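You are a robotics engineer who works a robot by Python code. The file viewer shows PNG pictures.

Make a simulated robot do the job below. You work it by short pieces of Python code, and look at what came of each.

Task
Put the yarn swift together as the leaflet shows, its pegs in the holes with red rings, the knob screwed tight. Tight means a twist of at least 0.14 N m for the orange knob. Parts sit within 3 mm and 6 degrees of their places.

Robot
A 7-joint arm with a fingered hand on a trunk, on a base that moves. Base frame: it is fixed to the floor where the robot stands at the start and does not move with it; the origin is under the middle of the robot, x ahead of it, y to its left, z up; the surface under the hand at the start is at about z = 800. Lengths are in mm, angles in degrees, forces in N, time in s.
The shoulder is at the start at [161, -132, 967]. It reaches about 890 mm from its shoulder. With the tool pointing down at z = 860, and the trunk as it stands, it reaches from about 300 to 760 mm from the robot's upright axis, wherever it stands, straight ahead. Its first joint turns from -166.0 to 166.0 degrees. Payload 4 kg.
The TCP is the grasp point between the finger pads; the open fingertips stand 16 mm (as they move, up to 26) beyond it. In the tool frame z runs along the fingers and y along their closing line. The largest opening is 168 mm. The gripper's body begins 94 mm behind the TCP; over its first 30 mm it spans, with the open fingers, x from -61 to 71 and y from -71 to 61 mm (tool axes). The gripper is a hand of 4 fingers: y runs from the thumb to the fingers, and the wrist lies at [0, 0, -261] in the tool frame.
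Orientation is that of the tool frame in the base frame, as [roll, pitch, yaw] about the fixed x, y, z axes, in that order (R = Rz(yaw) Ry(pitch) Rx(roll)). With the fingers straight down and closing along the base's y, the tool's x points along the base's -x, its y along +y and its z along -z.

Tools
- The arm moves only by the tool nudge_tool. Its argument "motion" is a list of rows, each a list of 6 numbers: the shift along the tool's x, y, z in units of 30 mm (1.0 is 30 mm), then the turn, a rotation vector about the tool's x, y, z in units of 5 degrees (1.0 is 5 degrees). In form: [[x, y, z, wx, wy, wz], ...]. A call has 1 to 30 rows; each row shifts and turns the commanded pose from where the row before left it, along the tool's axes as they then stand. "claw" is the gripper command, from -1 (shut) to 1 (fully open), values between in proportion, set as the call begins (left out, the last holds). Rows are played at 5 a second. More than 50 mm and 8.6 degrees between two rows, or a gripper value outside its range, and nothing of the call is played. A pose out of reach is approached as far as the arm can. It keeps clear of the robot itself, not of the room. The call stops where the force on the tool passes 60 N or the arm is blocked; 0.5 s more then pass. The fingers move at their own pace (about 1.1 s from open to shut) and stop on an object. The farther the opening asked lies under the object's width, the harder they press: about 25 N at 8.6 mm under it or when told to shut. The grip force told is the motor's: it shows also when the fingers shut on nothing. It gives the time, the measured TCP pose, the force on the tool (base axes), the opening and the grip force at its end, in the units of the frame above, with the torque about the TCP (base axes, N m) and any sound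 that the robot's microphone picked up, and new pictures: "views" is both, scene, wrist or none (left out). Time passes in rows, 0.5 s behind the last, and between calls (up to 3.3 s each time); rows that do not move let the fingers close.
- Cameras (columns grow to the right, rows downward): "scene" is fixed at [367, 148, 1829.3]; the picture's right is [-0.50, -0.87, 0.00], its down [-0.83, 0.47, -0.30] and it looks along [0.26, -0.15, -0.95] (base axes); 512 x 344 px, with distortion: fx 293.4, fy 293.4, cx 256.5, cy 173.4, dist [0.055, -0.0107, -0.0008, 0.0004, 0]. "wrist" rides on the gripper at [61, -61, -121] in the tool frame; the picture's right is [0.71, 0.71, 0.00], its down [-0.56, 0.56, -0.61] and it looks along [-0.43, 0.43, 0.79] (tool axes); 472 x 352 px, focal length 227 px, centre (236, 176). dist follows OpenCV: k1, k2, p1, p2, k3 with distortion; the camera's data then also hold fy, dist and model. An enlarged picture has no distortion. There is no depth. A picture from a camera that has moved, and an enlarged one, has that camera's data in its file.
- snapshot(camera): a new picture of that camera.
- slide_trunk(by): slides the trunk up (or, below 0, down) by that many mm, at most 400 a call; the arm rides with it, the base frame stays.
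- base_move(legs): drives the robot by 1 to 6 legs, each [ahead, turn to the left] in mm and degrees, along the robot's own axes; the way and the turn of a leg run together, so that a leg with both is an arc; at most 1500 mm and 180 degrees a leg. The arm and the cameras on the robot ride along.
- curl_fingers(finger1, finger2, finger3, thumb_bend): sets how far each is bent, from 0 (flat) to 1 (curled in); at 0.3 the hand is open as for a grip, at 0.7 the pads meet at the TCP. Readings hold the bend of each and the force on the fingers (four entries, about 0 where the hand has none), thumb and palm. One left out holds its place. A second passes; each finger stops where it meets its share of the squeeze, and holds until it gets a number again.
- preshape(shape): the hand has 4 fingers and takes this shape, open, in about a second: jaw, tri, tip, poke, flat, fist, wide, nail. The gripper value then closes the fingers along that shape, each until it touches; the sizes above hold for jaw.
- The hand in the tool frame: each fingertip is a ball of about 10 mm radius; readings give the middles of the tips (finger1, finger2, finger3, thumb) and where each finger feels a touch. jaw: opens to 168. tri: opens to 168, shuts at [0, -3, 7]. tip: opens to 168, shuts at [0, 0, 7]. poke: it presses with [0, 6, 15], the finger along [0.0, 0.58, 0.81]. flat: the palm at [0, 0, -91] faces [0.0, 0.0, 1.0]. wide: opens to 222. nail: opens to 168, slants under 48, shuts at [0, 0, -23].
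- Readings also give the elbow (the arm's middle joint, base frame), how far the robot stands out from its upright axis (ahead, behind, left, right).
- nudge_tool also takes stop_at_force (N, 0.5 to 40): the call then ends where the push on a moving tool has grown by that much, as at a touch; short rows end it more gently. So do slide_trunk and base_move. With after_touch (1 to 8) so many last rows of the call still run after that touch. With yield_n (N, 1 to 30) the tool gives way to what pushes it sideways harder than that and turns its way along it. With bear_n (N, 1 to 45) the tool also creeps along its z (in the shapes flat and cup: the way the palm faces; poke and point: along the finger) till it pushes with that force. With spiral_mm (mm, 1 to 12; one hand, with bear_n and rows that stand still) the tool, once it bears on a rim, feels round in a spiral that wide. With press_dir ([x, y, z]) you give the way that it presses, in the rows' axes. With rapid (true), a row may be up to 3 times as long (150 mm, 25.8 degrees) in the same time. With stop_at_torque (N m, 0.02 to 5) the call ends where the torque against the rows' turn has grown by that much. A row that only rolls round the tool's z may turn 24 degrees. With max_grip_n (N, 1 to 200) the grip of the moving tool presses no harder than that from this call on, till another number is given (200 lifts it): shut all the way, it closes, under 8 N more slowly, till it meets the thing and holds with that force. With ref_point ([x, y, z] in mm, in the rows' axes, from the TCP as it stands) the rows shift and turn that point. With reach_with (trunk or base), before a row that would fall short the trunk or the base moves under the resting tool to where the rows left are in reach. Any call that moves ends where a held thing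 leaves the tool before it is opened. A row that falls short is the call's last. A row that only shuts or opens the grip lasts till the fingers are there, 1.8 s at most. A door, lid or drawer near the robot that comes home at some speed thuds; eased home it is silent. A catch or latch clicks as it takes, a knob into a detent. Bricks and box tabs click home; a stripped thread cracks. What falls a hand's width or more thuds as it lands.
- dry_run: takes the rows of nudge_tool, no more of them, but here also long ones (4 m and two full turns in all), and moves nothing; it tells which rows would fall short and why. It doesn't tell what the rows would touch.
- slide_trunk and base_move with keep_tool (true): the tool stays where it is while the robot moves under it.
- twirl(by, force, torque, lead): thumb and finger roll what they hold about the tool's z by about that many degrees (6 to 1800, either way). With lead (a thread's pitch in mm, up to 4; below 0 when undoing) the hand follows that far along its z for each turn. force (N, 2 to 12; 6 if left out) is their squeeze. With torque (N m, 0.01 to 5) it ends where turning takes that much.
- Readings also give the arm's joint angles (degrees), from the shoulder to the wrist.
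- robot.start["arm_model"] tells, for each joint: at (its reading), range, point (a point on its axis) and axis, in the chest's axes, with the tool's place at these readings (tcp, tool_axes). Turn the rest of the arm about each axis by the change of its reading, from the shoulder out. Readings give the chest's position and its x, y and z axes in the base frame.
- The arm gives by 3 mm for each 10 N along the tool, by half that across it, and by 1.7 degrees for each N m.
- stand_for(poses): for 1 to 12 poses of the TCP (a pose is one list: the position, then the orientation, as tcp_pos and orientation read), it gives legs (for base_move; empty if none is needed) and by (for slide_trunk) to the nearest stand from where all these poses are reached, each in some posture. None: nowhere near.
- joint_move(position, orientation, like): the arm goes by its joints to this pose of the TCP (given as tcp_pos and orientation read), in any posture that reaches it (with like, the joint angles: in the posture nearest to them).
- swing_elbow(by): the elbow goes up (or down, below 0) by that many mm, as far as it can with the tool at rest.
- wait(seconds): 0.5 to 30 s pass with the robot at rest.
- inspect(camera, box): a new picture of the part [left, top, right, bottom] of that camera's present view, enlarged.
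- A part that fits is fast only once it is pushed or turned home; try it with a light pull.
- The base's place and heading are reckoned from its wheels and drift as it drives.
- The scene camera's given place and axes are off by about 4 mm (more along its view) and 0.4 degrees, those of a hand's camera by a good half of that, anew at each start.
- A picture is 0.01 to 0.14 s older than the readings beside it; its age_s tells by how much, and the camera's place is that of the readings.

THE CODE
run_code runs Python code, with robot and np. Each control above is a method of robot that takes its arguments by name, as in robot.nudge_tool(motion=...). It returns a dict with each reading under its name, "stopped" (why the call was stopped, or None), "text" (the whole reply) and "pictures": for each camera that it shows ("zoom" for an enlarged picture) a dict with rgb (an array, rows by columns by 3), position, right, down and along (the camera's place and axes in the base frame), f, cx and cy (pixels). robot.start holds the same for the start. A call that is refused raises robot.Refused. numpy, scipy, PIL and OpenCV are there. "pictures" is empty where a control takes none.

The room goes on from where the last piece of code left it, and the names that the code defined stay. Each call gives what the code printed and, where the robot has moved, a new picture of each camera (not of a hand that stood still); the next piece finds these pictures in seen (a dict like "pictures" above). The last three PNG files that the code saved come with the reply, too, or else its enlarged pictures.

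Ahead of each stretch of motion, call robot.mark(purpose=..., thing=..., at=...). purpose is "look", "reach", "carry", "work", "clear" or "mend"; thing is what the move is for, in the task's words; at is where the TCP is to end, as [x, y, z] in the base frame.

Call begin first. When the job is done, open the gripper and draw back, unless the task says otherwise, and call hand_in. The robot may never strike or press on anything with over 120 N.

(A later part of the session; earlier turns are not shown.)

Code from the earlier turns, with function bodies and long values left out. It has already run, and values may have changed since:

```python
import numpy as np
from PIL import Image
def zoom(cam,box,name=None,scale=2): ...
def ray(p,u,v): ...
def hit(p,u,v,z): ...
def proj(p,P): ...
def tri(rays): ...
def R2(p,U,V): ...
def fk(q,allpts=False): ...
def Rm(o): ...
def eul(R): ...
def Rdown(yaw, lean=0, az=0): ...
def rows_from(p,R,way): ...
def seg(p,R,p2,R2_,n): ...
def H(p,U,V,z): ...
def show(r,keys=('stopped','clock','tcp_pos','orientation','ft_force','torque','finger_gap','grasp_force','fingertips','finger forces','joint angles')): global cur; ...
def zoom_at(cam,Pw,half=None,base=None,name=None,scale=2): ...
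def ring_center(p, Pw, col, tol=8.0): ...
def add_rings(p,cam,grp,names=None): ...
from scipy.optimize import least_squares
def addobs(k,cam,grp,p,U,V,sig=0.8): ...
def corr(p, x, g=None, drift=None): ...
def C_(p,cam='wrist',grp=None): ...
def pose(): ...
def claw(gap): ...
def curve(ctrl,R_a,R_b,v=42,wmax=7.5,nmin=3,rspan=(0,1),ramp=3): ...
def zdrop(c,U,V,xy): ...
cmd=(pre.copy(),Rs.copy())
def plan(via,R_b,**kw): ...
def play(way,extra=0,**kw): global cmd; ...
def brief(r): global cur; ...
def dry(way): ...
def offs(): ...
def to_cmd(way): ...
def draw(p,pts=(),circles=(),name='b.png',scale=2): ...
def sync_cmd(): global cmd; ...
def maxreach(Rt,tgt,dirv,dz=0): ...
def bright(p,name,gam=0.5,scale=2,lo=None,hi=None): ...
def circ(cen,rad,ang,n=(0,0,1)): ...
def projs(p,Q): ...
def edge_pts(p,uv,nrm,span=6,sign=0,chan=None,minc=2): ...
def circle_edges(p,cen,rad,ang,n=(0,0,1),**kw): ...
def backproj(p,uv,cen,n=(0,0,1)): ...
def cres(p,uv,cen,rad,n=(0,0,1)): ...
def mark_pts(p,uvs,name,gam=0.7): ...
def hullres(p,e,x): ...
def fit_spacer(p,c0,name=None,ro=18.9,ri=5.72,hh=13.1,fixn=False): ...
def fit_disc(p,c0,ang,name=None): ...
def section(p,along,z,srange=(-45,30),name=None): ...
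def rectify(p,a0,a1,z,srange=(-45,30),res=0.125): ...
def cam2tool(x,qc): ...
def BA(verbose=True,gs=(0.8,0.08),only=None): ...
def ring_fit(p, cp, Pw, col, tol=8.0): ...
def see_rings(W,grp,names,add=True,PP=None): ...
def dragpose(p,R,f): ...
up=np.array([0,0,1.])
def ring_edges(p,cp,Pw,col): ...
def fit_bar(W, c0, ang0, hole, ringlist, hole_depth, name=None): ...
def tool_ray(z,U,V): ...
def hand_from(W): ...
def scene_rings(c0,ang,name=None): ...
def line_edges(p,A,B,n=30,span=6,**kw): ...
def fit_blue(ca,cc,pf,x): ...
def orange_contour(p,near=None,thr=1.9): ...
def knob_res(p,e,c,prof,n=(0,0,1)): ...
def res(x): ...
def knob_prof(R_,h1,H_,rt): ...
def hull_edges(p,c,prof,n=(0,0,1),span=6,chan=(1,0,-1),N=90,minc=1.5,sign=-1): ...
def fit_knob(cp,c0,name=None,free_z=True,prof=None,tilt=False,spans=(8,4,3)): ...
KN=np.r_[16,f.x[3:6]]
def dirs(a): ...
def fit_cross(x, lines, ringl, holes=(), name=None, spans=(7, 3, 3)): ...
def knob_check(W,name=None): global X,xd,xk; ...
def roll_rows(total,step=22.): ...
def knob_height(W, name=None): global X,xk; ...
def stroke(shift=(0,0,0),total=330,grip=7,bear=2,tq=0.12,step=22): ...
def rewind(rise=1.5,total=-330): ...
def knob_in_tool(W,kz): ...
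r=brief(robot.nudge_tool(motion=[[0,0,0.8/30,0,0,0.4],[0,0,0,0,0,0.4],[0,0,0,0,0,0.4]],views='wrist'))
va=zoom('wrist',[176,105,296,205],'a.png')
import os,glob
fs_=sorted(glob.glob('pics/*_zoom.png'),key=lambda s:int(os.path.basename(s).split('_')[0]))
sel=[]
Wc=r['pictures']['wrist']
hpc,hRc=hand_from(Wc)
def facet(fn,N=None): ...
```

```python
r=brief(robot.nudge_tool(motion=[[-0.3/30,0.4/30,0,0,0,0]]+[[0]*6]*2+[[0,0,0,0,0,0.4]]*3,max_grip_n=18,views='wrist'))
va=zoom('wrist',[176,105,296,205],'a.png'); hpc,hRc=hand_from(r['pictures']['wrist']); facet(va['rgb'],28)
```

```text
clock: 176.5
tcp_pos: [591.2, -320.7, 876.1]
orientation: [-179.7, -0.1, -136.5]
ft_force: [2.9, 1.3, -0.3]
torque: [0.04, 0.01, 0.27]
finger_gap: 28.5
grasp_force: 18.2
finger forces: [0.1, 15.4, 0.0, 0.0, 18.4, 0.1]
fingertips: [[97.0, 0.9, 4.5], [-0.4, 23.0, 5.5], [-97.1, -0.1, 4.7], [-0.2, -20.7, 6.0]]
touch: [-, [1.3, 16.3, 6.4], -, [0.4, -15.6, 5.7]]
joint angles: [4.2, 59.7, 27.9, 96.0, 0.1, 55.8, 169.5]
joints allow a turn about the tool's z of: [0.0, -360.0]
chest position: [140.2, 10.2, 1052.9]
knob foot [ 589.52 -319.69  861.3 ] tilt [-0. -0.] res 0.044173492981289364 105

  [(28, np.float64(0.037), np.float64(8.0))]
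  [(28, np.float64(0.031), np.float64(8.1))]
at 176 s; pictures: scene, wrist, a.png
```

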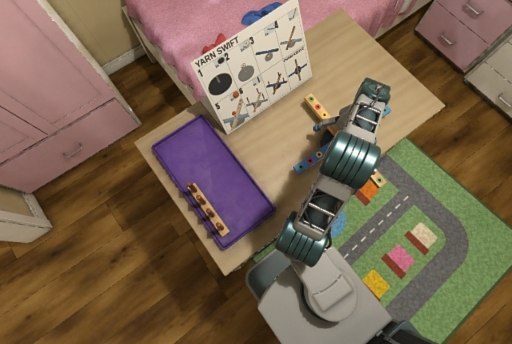

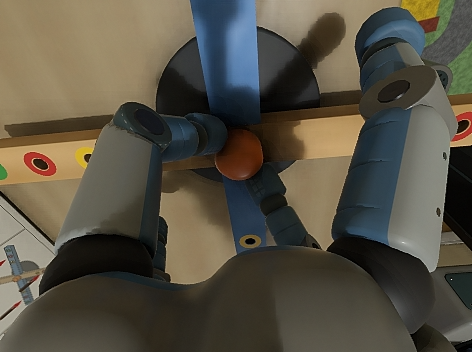

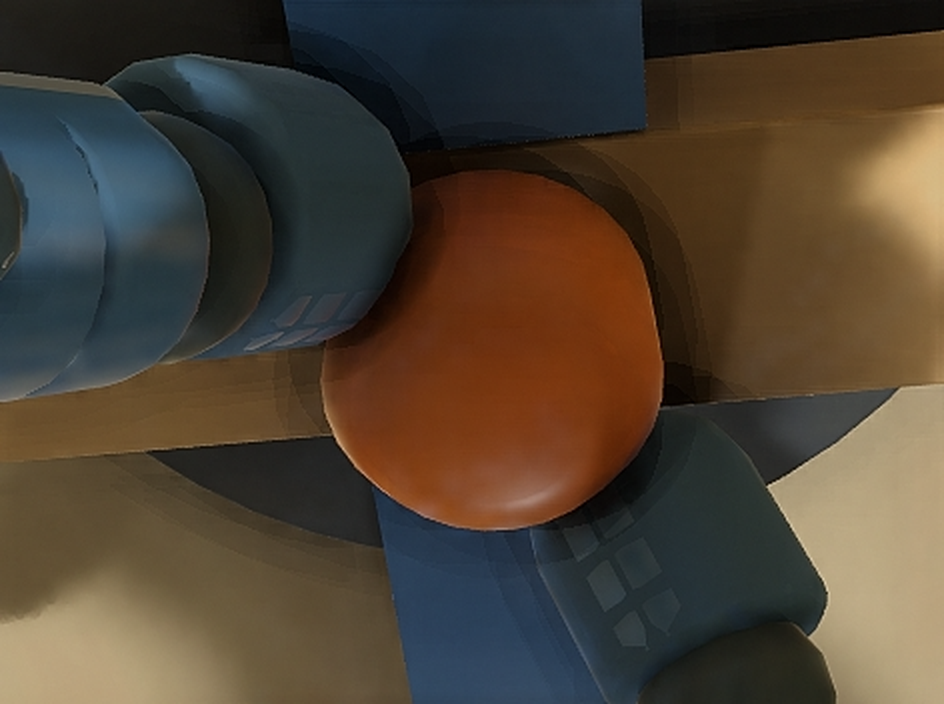

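```python
sync_cmd()
PEG=[np.array(q) for q in ([528.7,206.4,820.],[583.7,213.8,820.],[638.5,220.7,820.],[693.2,227.8,820.])]
Rpg=Rdown(7.4-135)
p,R=cmd
robot.mark(purpose='clear',thing='orange knob',at=[590,-322,900])
r=play([(p,R),(p+up*1,R),(p+up*7,R),(p+up*18,R)],claw=claw(42),views='wrist')
KZ=35; W=r['pictures']['wrist']
def curve_yaw(ctrl,yaw0,yaw1,v=42,wmax=8,rspan=(0,1),ramp=3):
    Rm_=Rdown((yaw0+yaw1)/2)
    for N in range(3,60):
        k=np.arange(N); wgt=np.minimum(1,np.minimum(k+0.8,N-k-0.4)/ramp); f=np.cumsum(wgt)/wgt.sum(); g=np.clip((f-rspan[0])/(rspan[1]-rspan[0]),0,1)
        if np.diff(np.r_[0,g]).max()*abs(yaw1-yaw0)<=wmax: break
    way=curve(ctrl,Rm_,Rm_,v=v,nmin=N,ramp=ramp); N=len(way)
    k=np.arange(N); wgt=np.minimum(1,np.minimum(k+0.8,N-k-0.4)/ramp); f=np.cumsum(wgt)/wgt.sum(); g=np.clip((f-rspan[0])/(rspan[1]-rspan[0]),0,1)
    return [(q,Rdown(yaw0+(yaw1-yaw0)*t)) for (q,_),t in zip(way,g)]
p,R=cmd; yaw0=eul(R)[2]+180-360; print(yaw0)
pre=PEG[0]+up*(92+30)
way=curve_yaw([p,p+[0,10,70],[560,-50,990],pre+[0,-40,50],pre],yaw0,7.4-135,wmax=8.3,rspan=(0.0,0.97),ramp=2)
print(np.array([w_[0] for w_ in way])); dry(way+[(pre-up*45,Rpg)])
```

```text
cmd [ 590.6 -320.6  876.7] [-179.9   -0.1 -136.8] meas-cmd [ 0.6 -0.1 -0.6] [-0.21, -0.13, 0.35]
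clock: 178.4
tcp_pos: [591.4, -321.6, 894.9]
orientation: [-179.7, -0.3, -136.9]
ft_force: [0.9, 0.3, -0.1]
torque: [-0.01, -0.03, -0.01]
finger_gap: 43.3
grasp_force: 0.0
finger forces: [0.1, 0.0, 0.1, 0.0, 0.1, 0.0]
fingertips: [[124.9, -0.4, -12.9], [0.0, 30.1, 6.2], [-124.0, -0.2, -11.8], [-0.6, -29.6, 6.0]]
joint angles: [4.5, 59.4, 25.9, 95.2, 0.2, 58.6, 169.8]
joints allow a turn about the tool's z of: [0.0, -360.0]
chest position: [139.9, 10.0, 1052.9]
meas-cmd [ 0.8 -1.   0.2] [-0.34, 0.01, -0.05]
-316.8499114166609
[[ 590.5 -317.8  903.4]
 [ 589.1 -304.4  918.8]
 [ 586.9 -285.   930.8]
 [ 584.5 -263.9  939.7]
 [ 582.  -242.3  946.8]
 [ 579.3 -220.2  952.7]
 [ 576.6 -197.9  957.7]
 [ 573.9 -175.5  961.9]
 [ 571.1 -153.   965.5]
 [ 568.3 -130.4  968.6]
 [ 565.5 -107.8  971.2]
 [ 562.7  -85.1  973.4]
 [ 559.8  -62.4  975.2]
 [ 557.   -39.6  976.6]
 [ 554.1  -16.8  977.5]
 [ 551.3    6.   978.1]
 [ 548.4   28.7  978.2]
 [ 545.5   51.5  977.8]
 [ 542.7   74.3  976.9]
 [ 539.9   97.1  975.3]
 [ 537.2  119.7  972.8]
 [ 534.5  142.3  969.3]
 [ 532.1  164.5  964.2]
 [ 529.9  186.1  956.6]
 [ 528.8  201.6  946.9]
 [ 528.7  206.4  942. ]]
27 every row is in reach
fingertips at the last pose, as now bent (base frame): [[604.0, 305.0, 910.0], [552.0, 188.0, 891.0], [453.0, 108.0, 909.0], [505.0, 225.0, 891.0]]
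at 178 s; pictures: scene, wrist
```

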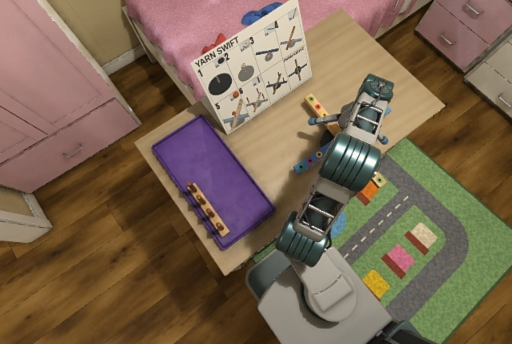

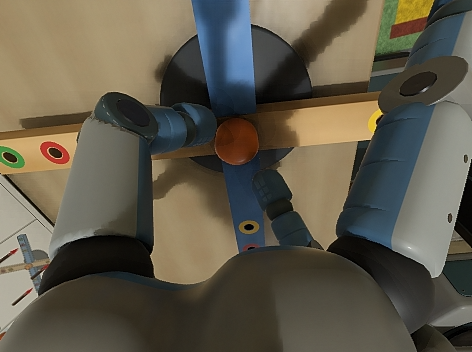

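```python
robot.mark(purpose='reach',thing='first peg',at=[528.7,206.4,898])
r=play(way,claw=claw(34),views='wrist')
W50=r['pictures']['wrist']
v50a=zoom('wrist',[166,60,306,180],'a.png')
sS=zoom('scene',[290,88,400,192],'b.png')
kx=scene_rings(np.array([590.3,-322,858.5]),95); kw=scene_rings(np.array([590.3,-322,858.5]),4.6)
```

```text
clock: 184.7
tcp_pos: [526.9, 207.3, 943.2]
orientation: [179.7, 0.1, 52.3]
ft_force: [-0.8, 0.9, -0.2]
torque: [-0.04, 0.02, 0.01]
finger_gap: 35.5
grasp_force: 0.1
finger forces: [0.0, 0.1, 0.0, 0.0, 0.0, 0.0]
fingertips: [[124.9, -0.4, -12.9], [-0.2, 25.7, 5.5], [-125.1, 0.2, -13.1], [0.0, -27.2, 5.4]]
joint angles: [-38.7, 32.1, -15.2, 135.1, -1.2, 60.3, 52.3]
joints allow a turn about the tool's z of: [130.0, -260.0]
chest position: [128.5, 24.2, 1053.2]
meas-cmd [-1.8  0.9  1.2] [-0.26, -0.18, -0.1]
scene: centre [ 589.64 -322.16  858.5 ] heading 95.11 scale 0.9994 [ 150  190 -150 -190 -110]
scene: centre [ 589.89 -322.4   858.5 ] heading 4.60 scale 1.0004 [ 150  190  110 -150 -190 -110]
at 185 s; pictures: scene, wrist, a.png, b.png
```

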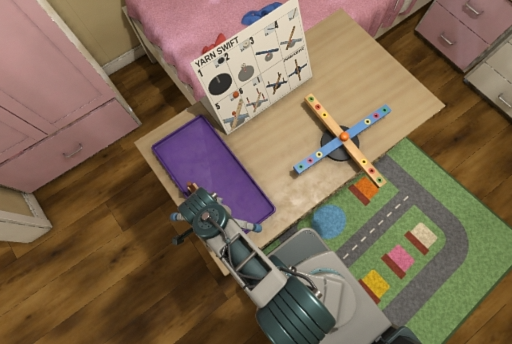

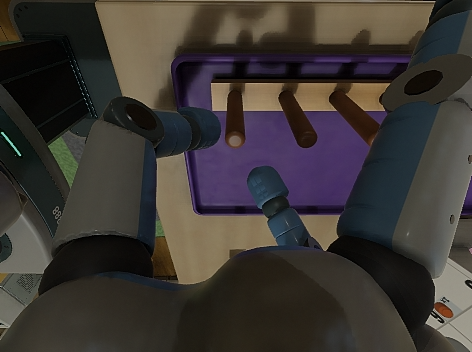

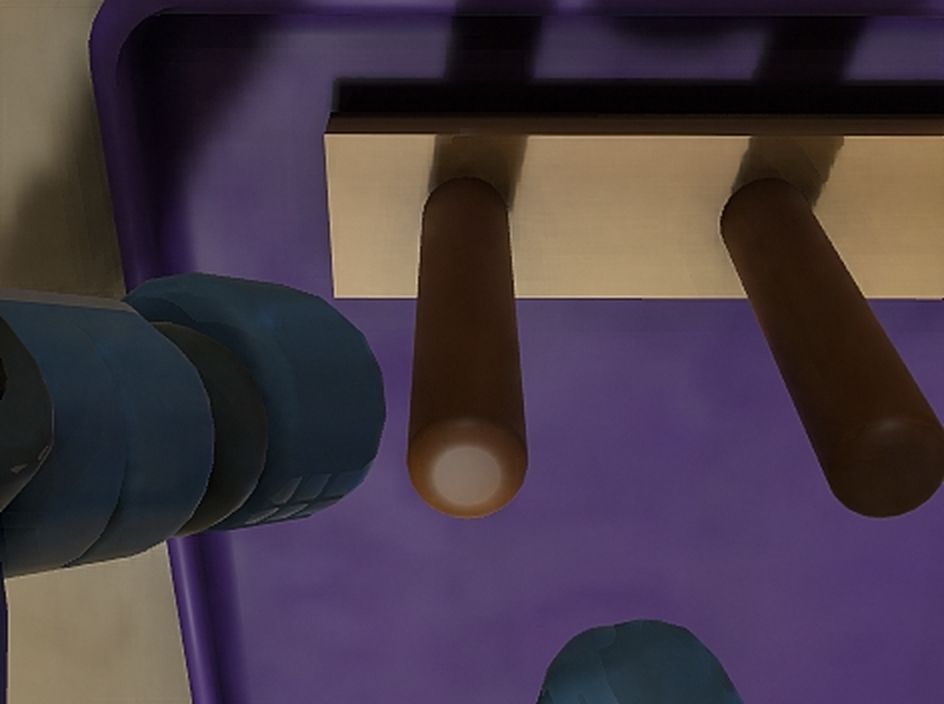

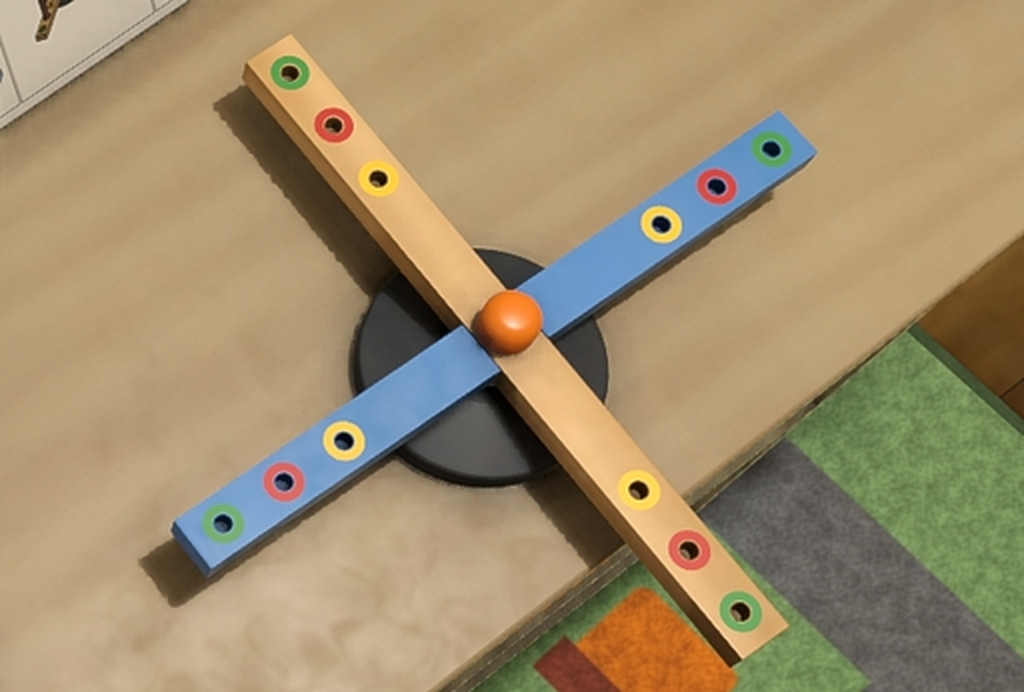

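```python
def peg_prof(R_,L,ch):
    return [(z,R_) for z in np.linspace(0,L-ch,60)]+[(L-ch+ch*np.sin(a),R_-ch*(1-np.cos(a))) for a in np.linspace(0.3,np.pi/2,5)]
def peg_res(cp,e,x,prof): return knob_res(cp,e,x[:3],prof,(x[3],x[4],1))
cp=C_(v50a); x=np.r_[PEG[0][:2],821,0,0,8,92,3]
for sp_ in (8,4,3):
    e=hull_edges(cp,x[:3],peg_prof(*x[5:]),(x[3],x[4],1),span=sp_,N=160,chan=(0,0,1),sign=1,minc=1)
    f=least_squares(lambda x:np.r_[peg_res(cp,e,x,peg_prof(*x[5:])),(x[2]-821)*10,x[3:5]*30],x,loss='soft_l1',f_scale=0.1); x=f.x
with np.printoptions(precision=3): print(x,np.median(abs(f.fun)),len(e))
mark_pts(cp,[e],'a.png')
hp,hR=hand_from(W50); print('hand',hp,'peg-hand',x[:3]-hp)
print('rack width',np.linalg.norm(H(cp,327,134,821)-H(cp,334,297,821)),'spacing',np.linalg.norm(H(cp,466,219,821)-H(cp,767,221,821)))
PG=x[5:].copy(); xp=x.copy()
```

```text
[529.446 205.689 821.      0.     -0.      7.942  93.487   3.301] 0.028335722879970326 158
hand [529.6 205.8 943.9] peg-hand [  -0.1   -0.2 -122.9]
rack width 29.982026312531218 spacing 55.55650592061571
at 185 s; pictures: a.png
```

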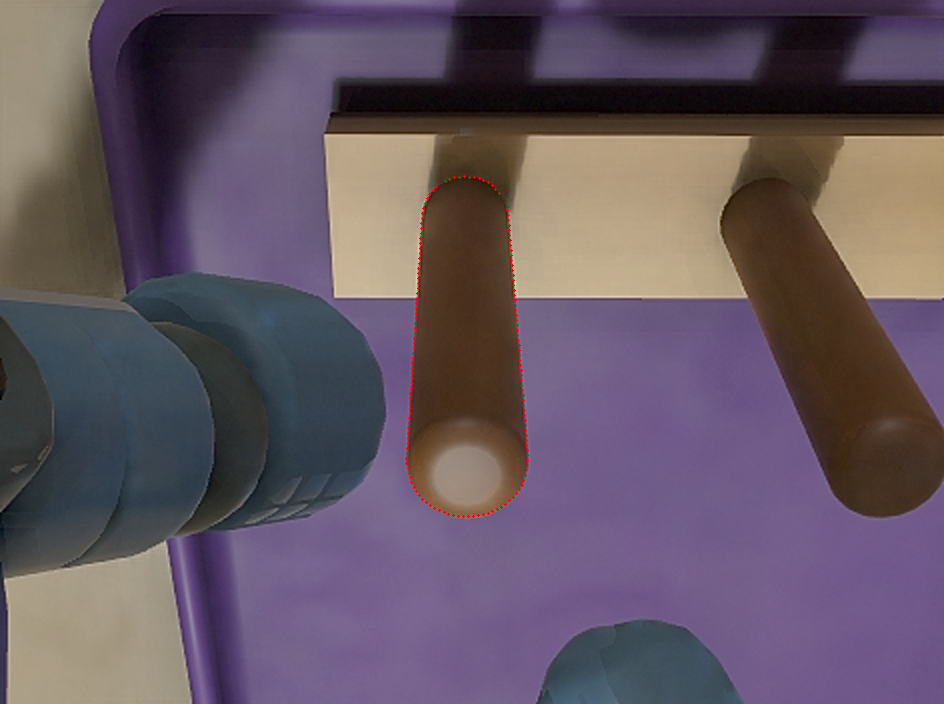

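```python
def fit_peg(W,x0,name=None,zfix=None,box=(176,80,296,200),spans=(8,4,3),tiltw=1.0,zw=10):
    z=zoom('wrist',list(box)); cp=C_(z); x=np.array(x0,float); prof=peg_prof(*PG)
    for sp_ in spans:
        e=hull_edges(cp,x[:3],prof,(x[3],x[4],1),span=sp_,N=200,chan=None,sign=0,minc=0.8)
        f=least_squares(lambda x:np.r_[peg_res(cp,e,x,prof),0 if zfix is None else (x[2]-zfix)*zw,x[3:5]*tiltw],x,loss='cauchy',f_scale=0.1); x=f.x
    if name: mark_pts(cp,[e],name)
    hp,hR=hand_from(W)
    with np.printoptions(precision=2): print('peg foot',x[:3],'tilt',np.degrees(x[3:5]),'in tool',hR.T@(x[:3]-hp),'res',np.median(abs(f.fun)),len(e))
    return x,z
p,R=cmd
way=plan([p+[-0.1,-0.2,-45]],R,v=14,ramp=2)
r=play(way,views='wrist')
hp,hR=hand_from(r['pictures']['wrist']); xp,_=fit_peg(r['pictures']['wrist'],np.r_[hp[:2],hp[2]-78,0,0],'a.png',zfix=821,zw=1,tiltw=30)
```

```text
clock: 186.2
tcp_pos: [526.5, 204.6, 898.2]
orientation: [179.7, 0.2, 52.3]
ft_force: [-0.3, -0.3, 0.6]
torque: [0.01, -0.01, 0.01]
finger_gap: 35.5
grasp_force: 0.1
finger forces: [0.0, 0.1, 0.0, 0.1, 0.0, 0.1]
fingertips: [[124.9, -0.4, -12.9], [-0.2, 25.7, 5.5], [-125.1, 0.2, -13.1], [0.0, -27.2, 5.4]]
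joint angles: [-38.4, 31.6, -9.9, 140.8, -0.8, 49.5, 52.1]
joints allow a turn about the tool's z of: [130.0, -260.0]
chest position: [128.5, 24.2, 1053.2]
meas-cmd [-2.1 -1.6  1.2] [-0.34, -0.12, -0.1]
peg foot [528.12 206.79 821.03] tilt [ 0.02 -0.22] in tool [ 1.83 -0.61 76.4 ] res 0.03192071452093703 197
at 186 s; pictures: scene, wrist, a.png
```

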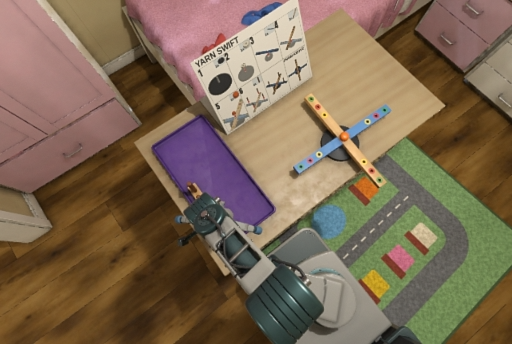

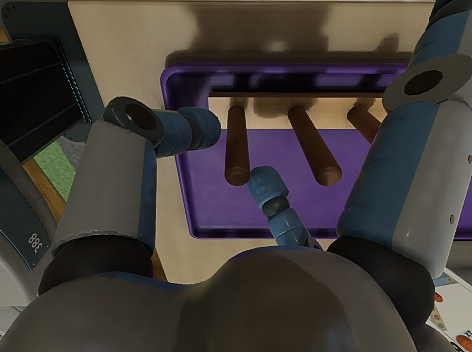

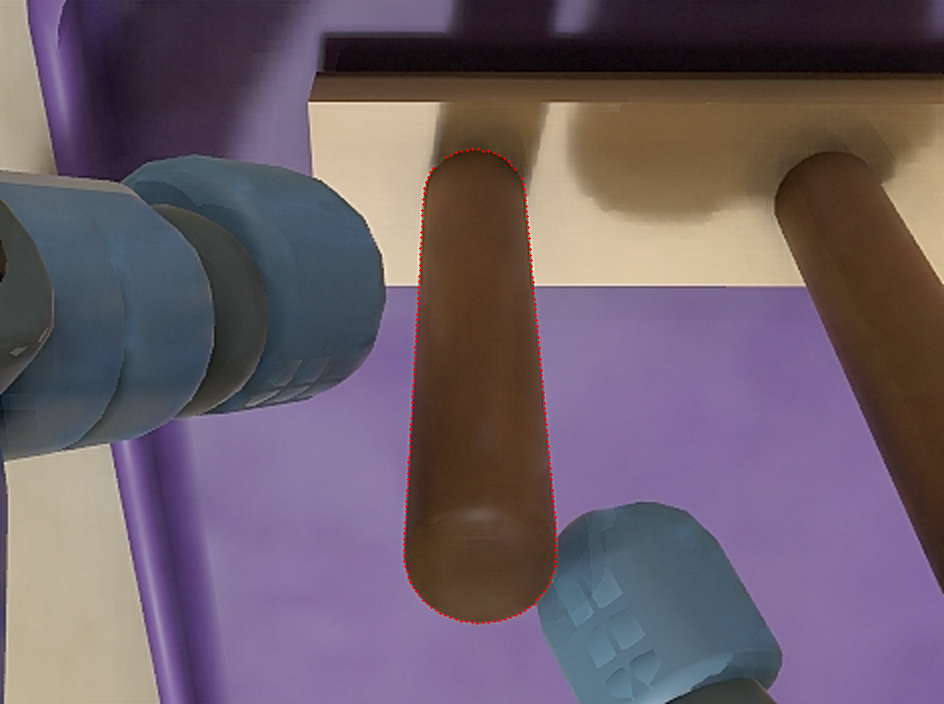

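```python
p,R=cmd
r=play([(p+R@[1.5,-0.2,0],R)],extra=4,claw=-1,max_grip_n=12,views='wrist')
hp,hR=hand_from(r['pictures']['wrist']); xp,zp=fit_peg(r['pictures']['wrist'],np.r_[hp[:2],hp[2]-76.5,0,0],'a.png',zfix=hp[2]-76.5,zw=1,tiltw=10)
```

```text
clock: 187.6
tcp_pos: [528.6, 207.4, 898.0]
orientation: [179.8, 0.1, 52.3]
ft_force: [-0.4, 0.4, 0.5]
mean force: [0.2, -0.03, -0.13]
torque: [-0.04, -0.01, 0.01]
finger_gap: 14.7
grasp_force: 11.8
finger forces: [0.0, 8.7, 0.0, 0.0, 8.7, 0.1]
fingertips: [[119.4, 0.6, -9.7], [-0.3, 16.1, 6.2], [-118.9, 0.4, -8.5], [0.2, -14.1, 6.2]]
touch: [-, [0.3, 9.2, 6.4], -, [0.4, -6.2, 6.1]]
joint angles: [-38.6, 31.5, -9.7, 140.5, -0.9, 49.5, 52.4]
joints allow a turn about the tool's z of: [130.0, -260.0]
chest position: [128.6, 24.1, 1053.2]
meas-cmd [-0.8 -0.1  1. ] [-0.2, -0.1, -0.1]
peg foot [528.01 206.78 822.66] tilt [ 0.89 -0.87] in tool [-0.11 -0.72 75.51] res 0.03746425323493163 172
at 188 s; pictures: scene, wrist, a.png
```

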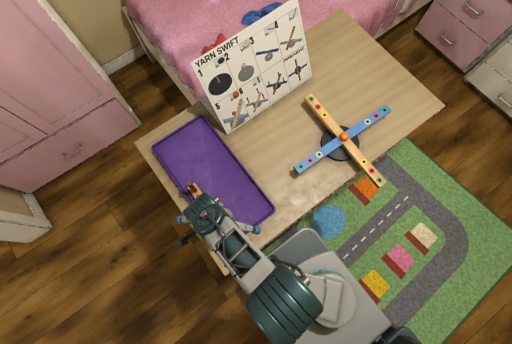

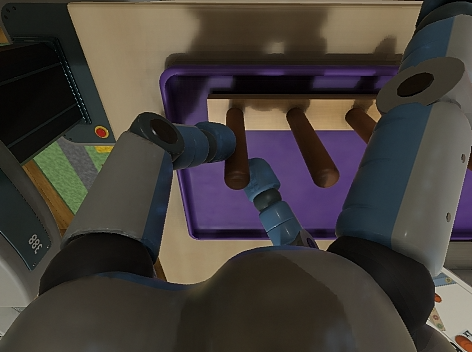

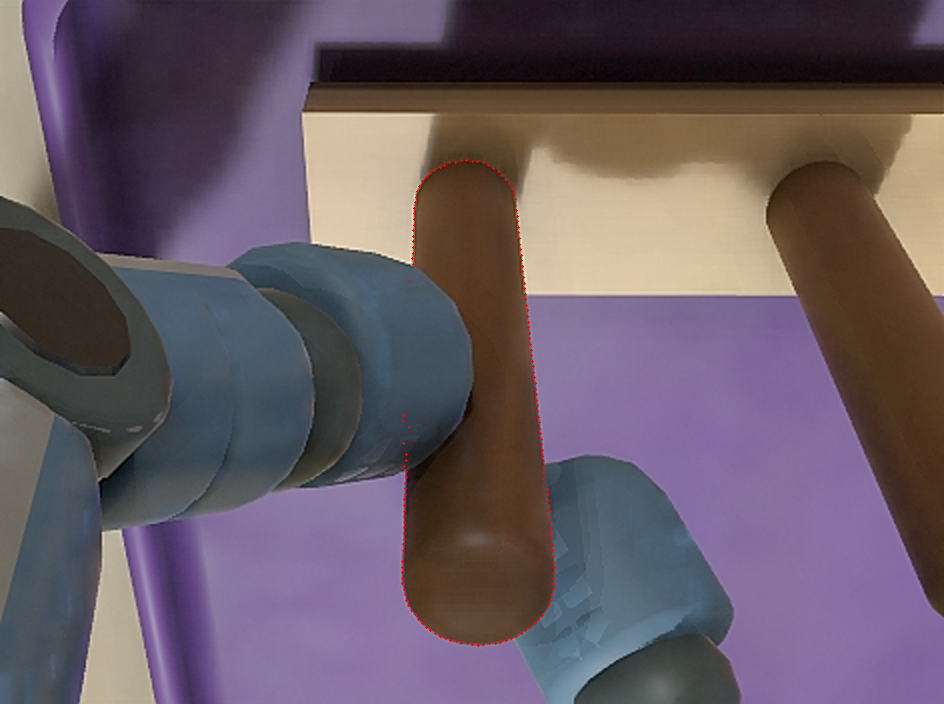

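```python
print(cmd, up if not callable(up) else 'up fn')
r=robot.snapshot(camera='wrist'); W=r['pictures']['wrist']
r2=robot.snapshot(camera='scene'); S=r2['pictures']['scene']
print(r['text'])
from PIL import Image
Image.fromarray(W['rgb']).resize((944,704),Image.LANCZOS).save('w.png')
Image.fromarray(S['rgb']).resize((1024,688),Image.LANCZOS).save('s.png')
```

```text
(array([529.4, 207.5, 897. ]), array([[ 0.6,  0.8,  0. ],
       [ 0.8, -0.6,  0. ],
       [ 0. ,  0. , -1. ]])) [0. 0. 1.]
taken
at 188 s; pictures: w.png, s.png
```

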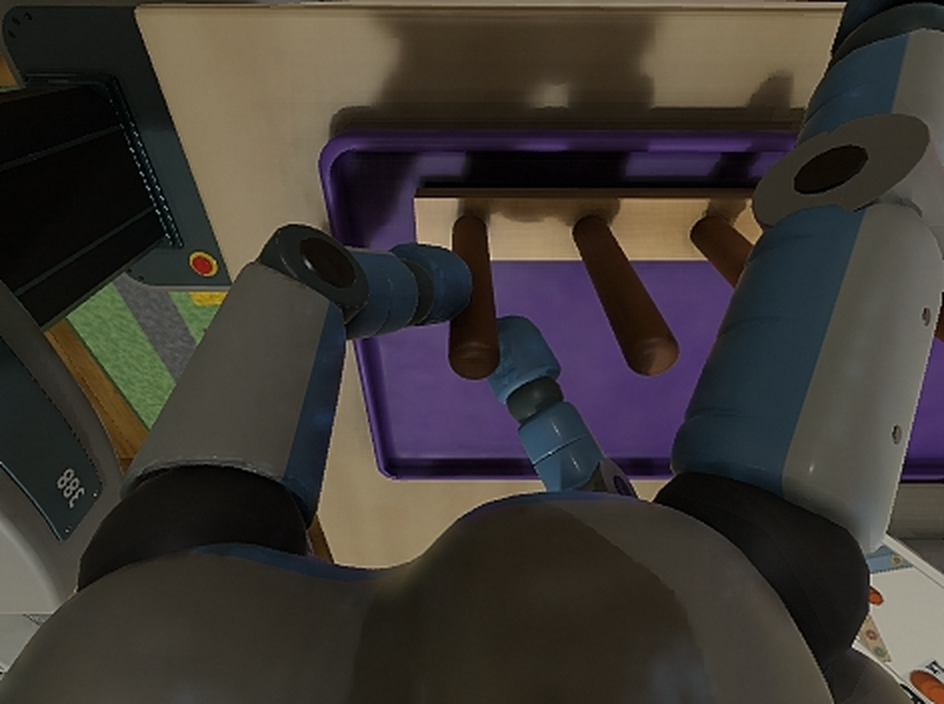

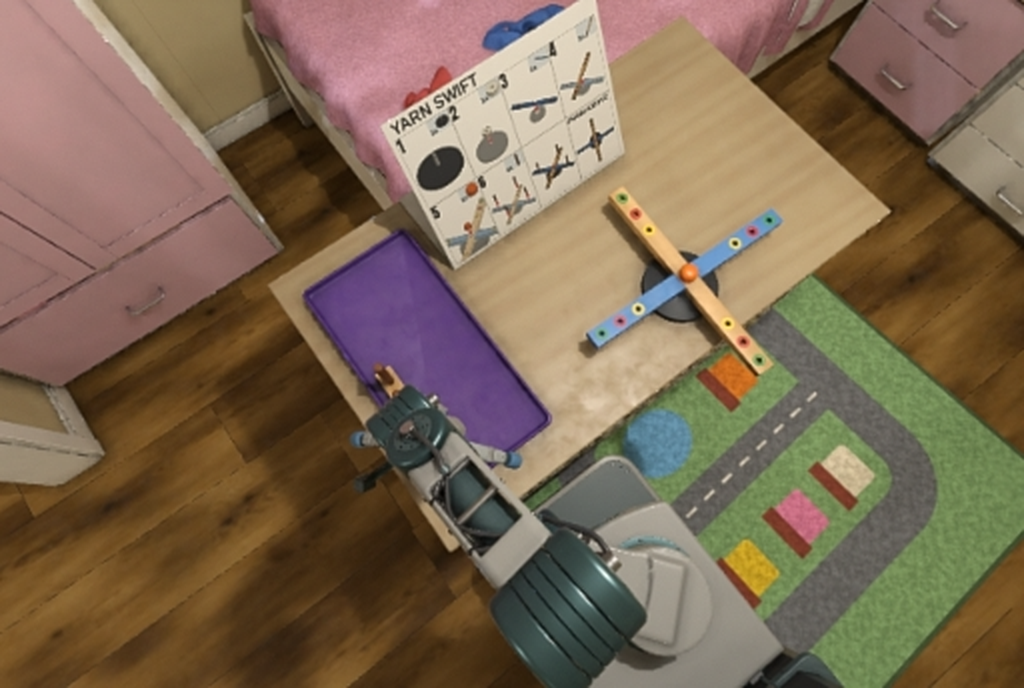

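```python
try:
    out=scene_rings((590.0,-322.2),4.6)
    print(out)
except Exception as e:
    print('err',e)
robot.mark(purpose='carry',thing='first peg',at=[603,-471.5,935])
p0,R0=cmd
way=[(p0+np.array([0,0,d]),R0) for d in (2,6,12,20,30,40,48,52)]
r=play(way,views='wrist')
W=r['pictures']['wrist']
Image.fromarray(W['rgb']).resize((944,704),Image.LANCZOS).save('w.png')
z=zoom('wrist',(196,70,276,150),'z.png')
print(r['text'])
```

```text
err operands could not be broadcast together with shapes (2,) (3,) 
clock: 189.5
tcp_pos: [528.8, 208.0, 950.4]
orientation: [-179.9, 0.0, 52.3]
ft_force: [-0.3, -0.3, -0.2]
torque: [0.01, 0.01, 0.01]
finger_gap: 14.9
grasp_force: 11.7
finger forces: [0.0, 10.5, 0.0, 0.0, 10.5, 0.1]
fingertips: [[98.1, -1.0, 4.2], [-0.3, 16.1, 6.2], [-98.0, -0.5, 3.9], [0.2, -14.1, 6.2]]
touch: [-, [0.1, 8.7, 6.6], -, [-0.4, -8.4, 6.2]]
joint angles: [-39.6, 33.9, -15.0, 133.6, -1.9, 61.8, 52.0]
joints allow a turn about the tool's z of: [130.0, -260.0]
chest position: [128.5, 24.2, 1053.2]
meas-cmd [-0.6  0.5  1.4] [0.06, 0.08, -0.1]
clock: 189.5
tcp_pos: [528.8, 208.0, 950.4]
orientation: [-179.9, 0.0, 52.3]
ft_force: [-0.3, -0.3, -0.2]
torque: [0.01, 0.01, 0.01]
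finger_gap: 14.9
grasp_force: 11.7
shape: tip
bend: [0.27, 0.67, 0.27, 0.67]
finger forces: [0.0, 10.5, 0.0, 0.0, 10.5, 0.1]
fingertips: [[98.1, -1.0, 4.2], [-0.3, 16.1, 6.2], [-98.0, -0.5, 3.9], [0.2, -14.1, 6.2]]
touch: [-, [0.1, 8.7, 6.6], -, [-0.4, -8.4, 6.2]]
joint angles: [-39.6, 33.9, -15.0, 133.6, -1.9, 61.8, 52.0]
elbow: [284.0, 128.3, 1312.5]
joints allow a turn about the tool's z of: [130.0, -260.0]
trunk travel left (down, up): [-532.0, 58.0]
robot x, y, heading: [142.0, 10.4, 7.0]
stands out: [494.0, 259.0, 270.0, 268.0]
chest position: [128.5, 24.2, 1053.2]
chest axes: [[0.9924, 0.1225, 0.0098], [-0.1224, 0.9924, -0.0143], [-0.0115, 0.013, 0.9998]]
at 190 s; pictures: scene, wrist, w.png, z.png
```

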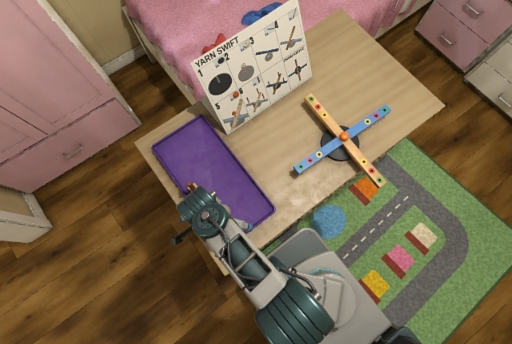

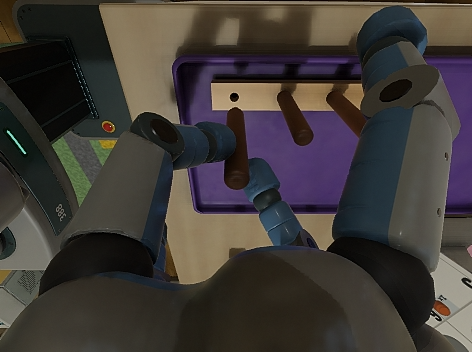

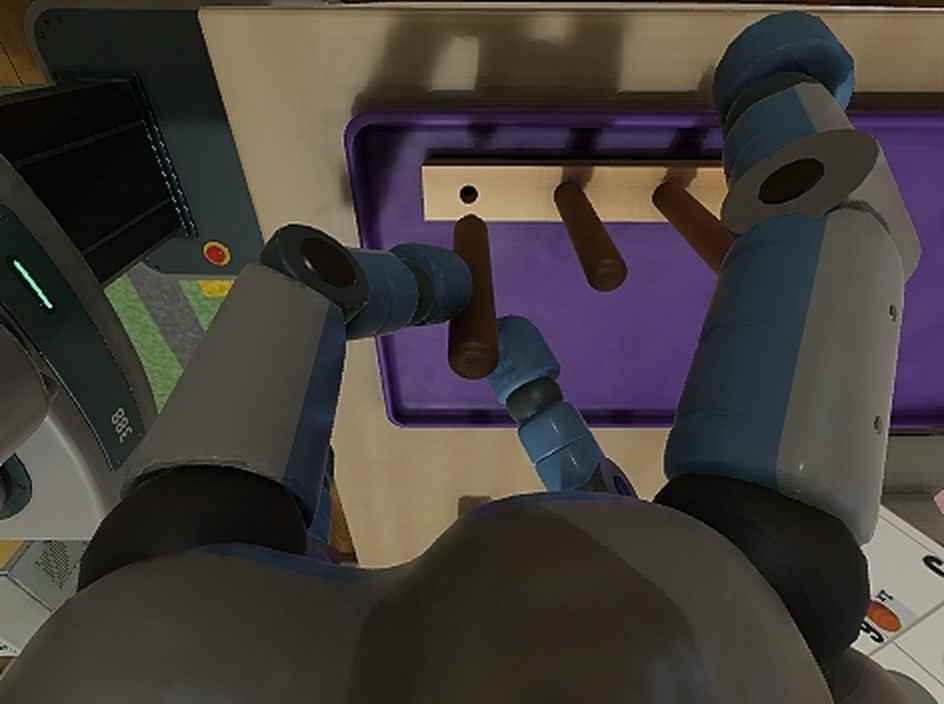

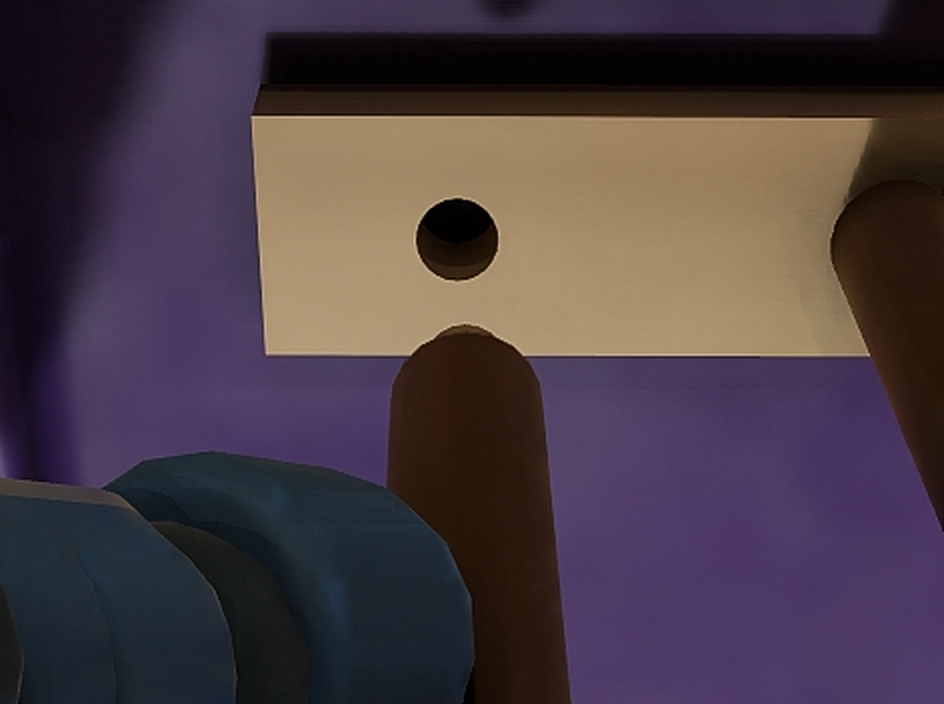

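```python
np.set_printoptions(precision=2,suppress=True)
try:
    out=scene_rings(np.array([590.0,-322.2,858.7]),4.6)
    print(out)
except Exception as e:
    print('err',e)
x,zz=fit_peg(W,[528.7,207,874,0,0],name='pz.png',zw=1)
print(x)
cz=C_(z)
print({k:(v if k!='rgb' else v.shape) for k,v in cz.items()})
# rack hole
for U,V in ((416,239),(498,239),(457,198),(457,280)):
    print(H(cz,U,V,820.5))
print(hand_from(W))
```

```text
scene: centre [ 589.86 -322.25  858.7 ] heading 4.59 scale 1.0002 [ 150  190  110 -150 -190 -110]
[[   1.      0.08    0.  ]
 [ 589.86 -322.25  858.7 ]]
peg foot [530.34 207.91 875.5 ] tilt [ 0.6  -1.04] in tool [-0.1  -0.06 75.71] res 0.037911369836891584 161
[530.34 207.91 875.5    0.01  -0.02]
{'position': array([ 519.  ,  292.24, 1074.23]), 'right': array([0.99, 0.13, 0.  ]), 'down': array([ 0.1 , -0.78,  0.61]), 'along': array([ 0.08, -0.61, -0.79]), 'f': 1000.4, 'cx': 236.0, 'cy': 466.4, 'age_s': 0.044, 'rgb': (352, 472, 3)}
[524.25 205.74 820.5 ]
[534.54 207.09 820.5 ]
[528.74 211.49 820.5 ]
[530.06 201.21 820.5 ]
(array([530.4 , 207.95, 951.2 ]), array([[ 0.61,  0.79,  0.  ],
       [ 0.79, -0.61,  0.  ],
       [ 0.  ,  0.  , -1.  ]]))
at 190 s; pictures: pz.png
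```

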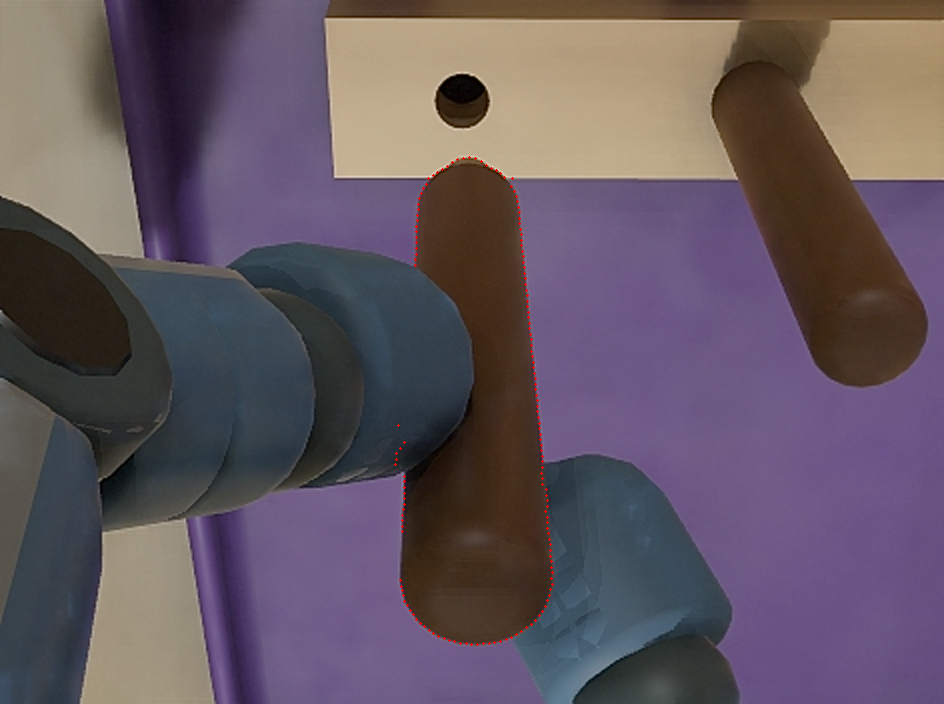

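```python
from scipy.spatial.transform import Rotation as Rot
def upright(Rt,tilt_deg):
    a=np.array([np.tan(np.radians(tilt_deg[0])),np.tan(np.radians(tilt_deg[1])),1.0]); a/=np.linalg.norm(a)
    ax=np.cross(a,[0,0,1.0]); s=np.linalg.norm(ax)
    if s<1e-9: return Rt.copy()
    return Rot.from_rotvec(ax/s*np.arcsin(s)).as_matrix()@Rt
CEN=np.array([589.9,-322.2,858.7])
def hole(a): return CEN+150*np.array([np.cos(np.radians(a)),np.sin(np.radians(a)),0])
H2=hole(95.1+180); print(H2)
R1=upright(cmd[1],(0.75,-0.95))
f=np.array([-0.1,-0.45,76.0])
tgt=H2+np.array([0,0,24])-R1@f
print(tgt,eul(R1))
way=plan([np.array([531,195,1000.]),np.array([560,-100,1010.]),np.array([tgt[0]-2,tgt[1]+20,1020.]),tgt],R1)
print(len(way)); 
for p,_ in way: print(p)
dry(way)
```

```text
[ 603.23 -471.61  858.7 ]
[ 602.66 -470.54  958.69] [178.83   0.3   52.4 ]
20
[530.   201.72 957.87]
[532.19 180.69 969.46]
[535.92 144.59 979.57]
[540.02 105.02 986.58]
[544.19  65.15 991.64]
[548.4   25.15 995.49]
[552.64 -14.92 998.44]
[ 556.92  -55.03 1000.69]
[ 561.22  -95.17 1002.32]
[ 565.56 -135.32 1003.37]
[ 569.92 -175.49 1003.84]
[ 574.3  -215.65 1003.71]
[ 578.71 -255.8  1002.9 ]
[ 583.15 -295.92 1001.26]
[ 587.6  -335.99  998.56]
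[ 592.06 -375.92  994.33]
[ 596.5  -415.49  987.57]
[ 600.24 -448.72  977.35]
[ 602.22 -466.47  965.59]
[ 602.66 -470.54  958.69]
20 every row is in reach
fingertips at the last pose, as now bent (base frame): [[663.0, -392.0, 954.0], [616.0, -480.0, 953.0], [544.0, -548.0, 956.0], [592.0, -462.0, 953.0]]
at 190 s; pictures: scene, wrist
```

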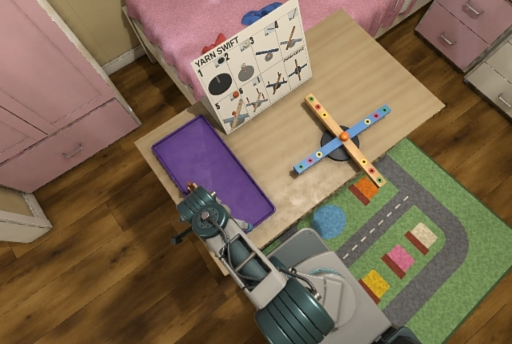

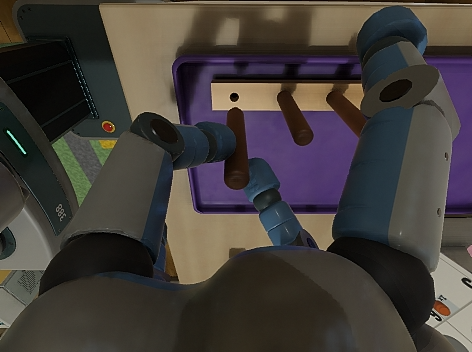

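```python
r=play(way,views='wrist')
W=r['pictures']['wrist']
Image.fromarray(W['rgb']).resize((944,704),Image.LANCZOS).save('w.png')
z=zoom('wrist',(196,75,276,135),'z.png')
cz=C_(z)
print(hand_from(W)[0])
o=ring_fit(z,cz,H2,'R'); print(o)
```

```text
clock: 194.0
tcp_pos: [604.2, -471.6, 962.6]
orientation: [178.8, 0.5, 52.6]
ft_force: [-0.1, 0.4, -0.3]
torque: [-0.01, -0.02, 0.0]
finger_gap: 15.0
grasp_force: 12.3
finger forces: [0.1, 10.5, 0.0, 0.0, 10.3, 0.1]
fingertips: [[98.1, -1.0, 4.2], [-0.7, 15.1, 5.4], [-98.0, -0.5, 3.9], [0.2, -14.1, 6.2]]
touch: [-, [-1.2, 8.8, 4.7], -, [0.3, -7.3, 6.1]]
joint angles: [39.9, 23.5, 36.9, 63.7, 0.3, 78.2, -19.2]
joints allow a turn about the tool's z of: [190.0, -160.0]
chest position: [139.0, 11.0, 1051.4]
meas-cmd [ 1.54 -1.06  3.91] [-0.18, 0.1, 0.2]
[ 603.7  -471.87  961.56]
(array([215.84, 157.57]), array([ 601.47, -470.83,  858.7 ]), np.float64(10.829076609489093), np.float64(0.821062441752097))
at 194 s; pictures: scene, wrist, w.png, z.png
```

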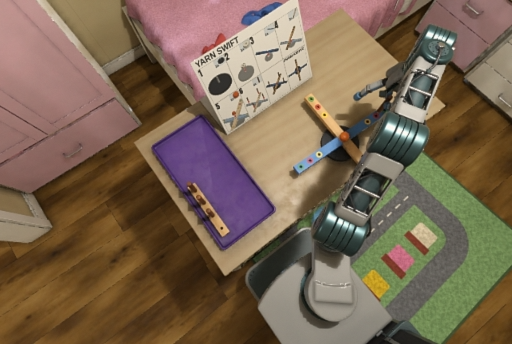

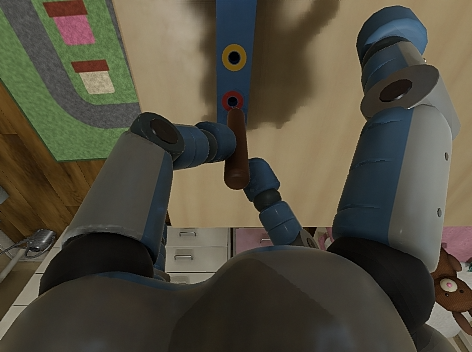

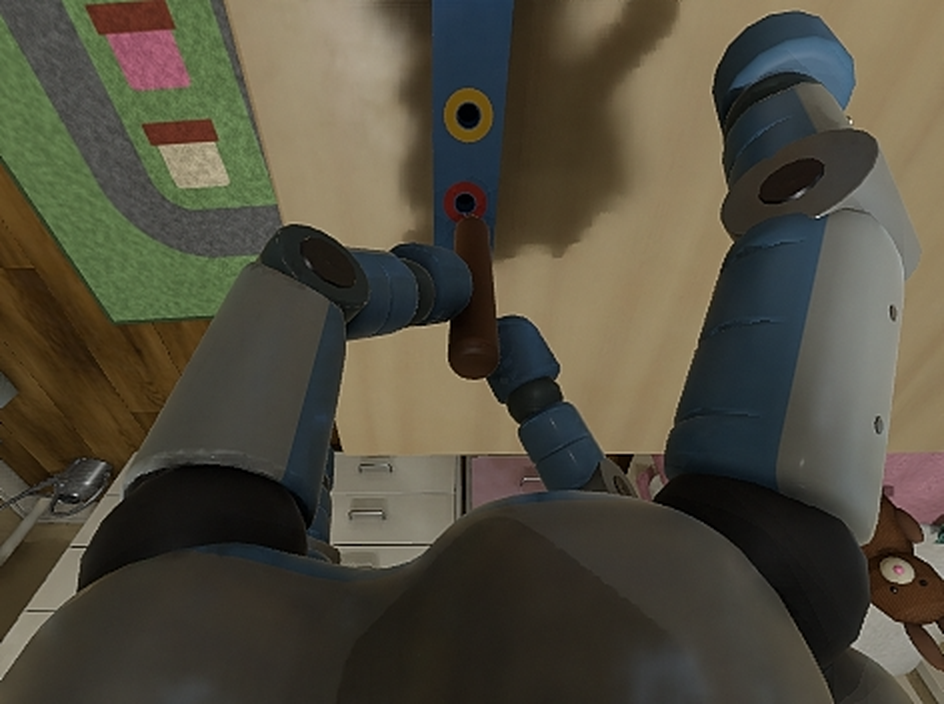

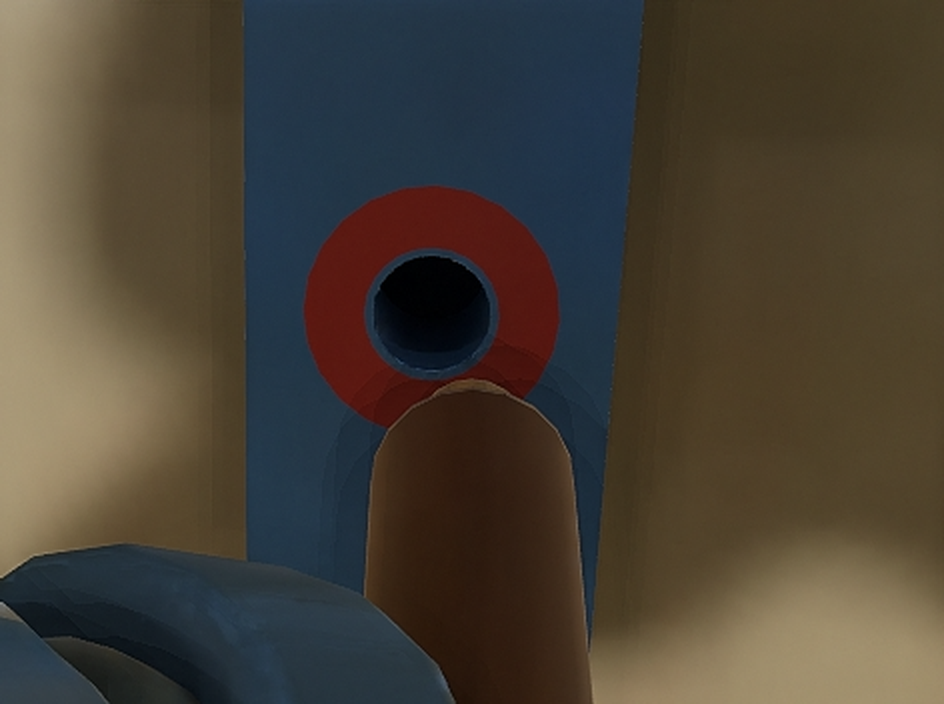

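```python
def measure(Hg,f0,name='z.png',ang=None):
    z=zoom('wrist',(196,45,276,125),name)
    cz=C_(z); ph,Rh=hand_from(z)
    px,c,rad,ok=ring_fit(z,cz,Hg,'R')
    print('ring',c,'rad',round(rad,3),'ok',round(ok,2),' hand',ph,eul(Rh))
    # depth from the ring's size
    c2=cz['position']+(c-cz['position'])*10.87/rad
    print('ring by size',c2)
    foot=ph+Rh@f0; ax=Rh@np.array([0,0,1.0])
    print('foot',foot,' ring-foot',c-foot,' by size',c2-foot)
    return z,cz,ph,Rh,c,c2
z,cz,ph,Rh,c,c2=measure(H2,f)
Y2=CEN+(H2-CEN)*110/150
print(ring_fit(z,cz,Y2,'Y'))
x,zz=fit_peg(W,list(hand_from(W)[0]+hand_from(W)[1]@f)+[0,0],name='pz.png',zw=1)
```

```text
ring [ 601.47 -470.83  858.7 ] rad 10.808 ok 0.82  hand [ 603.7  -471.87  961.56] [178.85   0.48  52.58]
ring by size [ 601.53 -471.32  857.41]
foot [ 604.11 -473.11  885.57]  ring-foot [ -2.64   2.29 -26.87]  by size [ -2.58   1.79 -28.17]
(array([228.35,  57.51]), array([ 597.92, -431.09,  858.7 ]), np.float64(10.68386840317818), np.float64(0.9422268907563025))
peg foot [ 604.89 -472.91  887.3 ] tilt [-0.32  0.59] in tool [ 0.53  0.08 74.28] res 0.04711457993283963 167
at 194 s; pictures: z.png, pz.png
```

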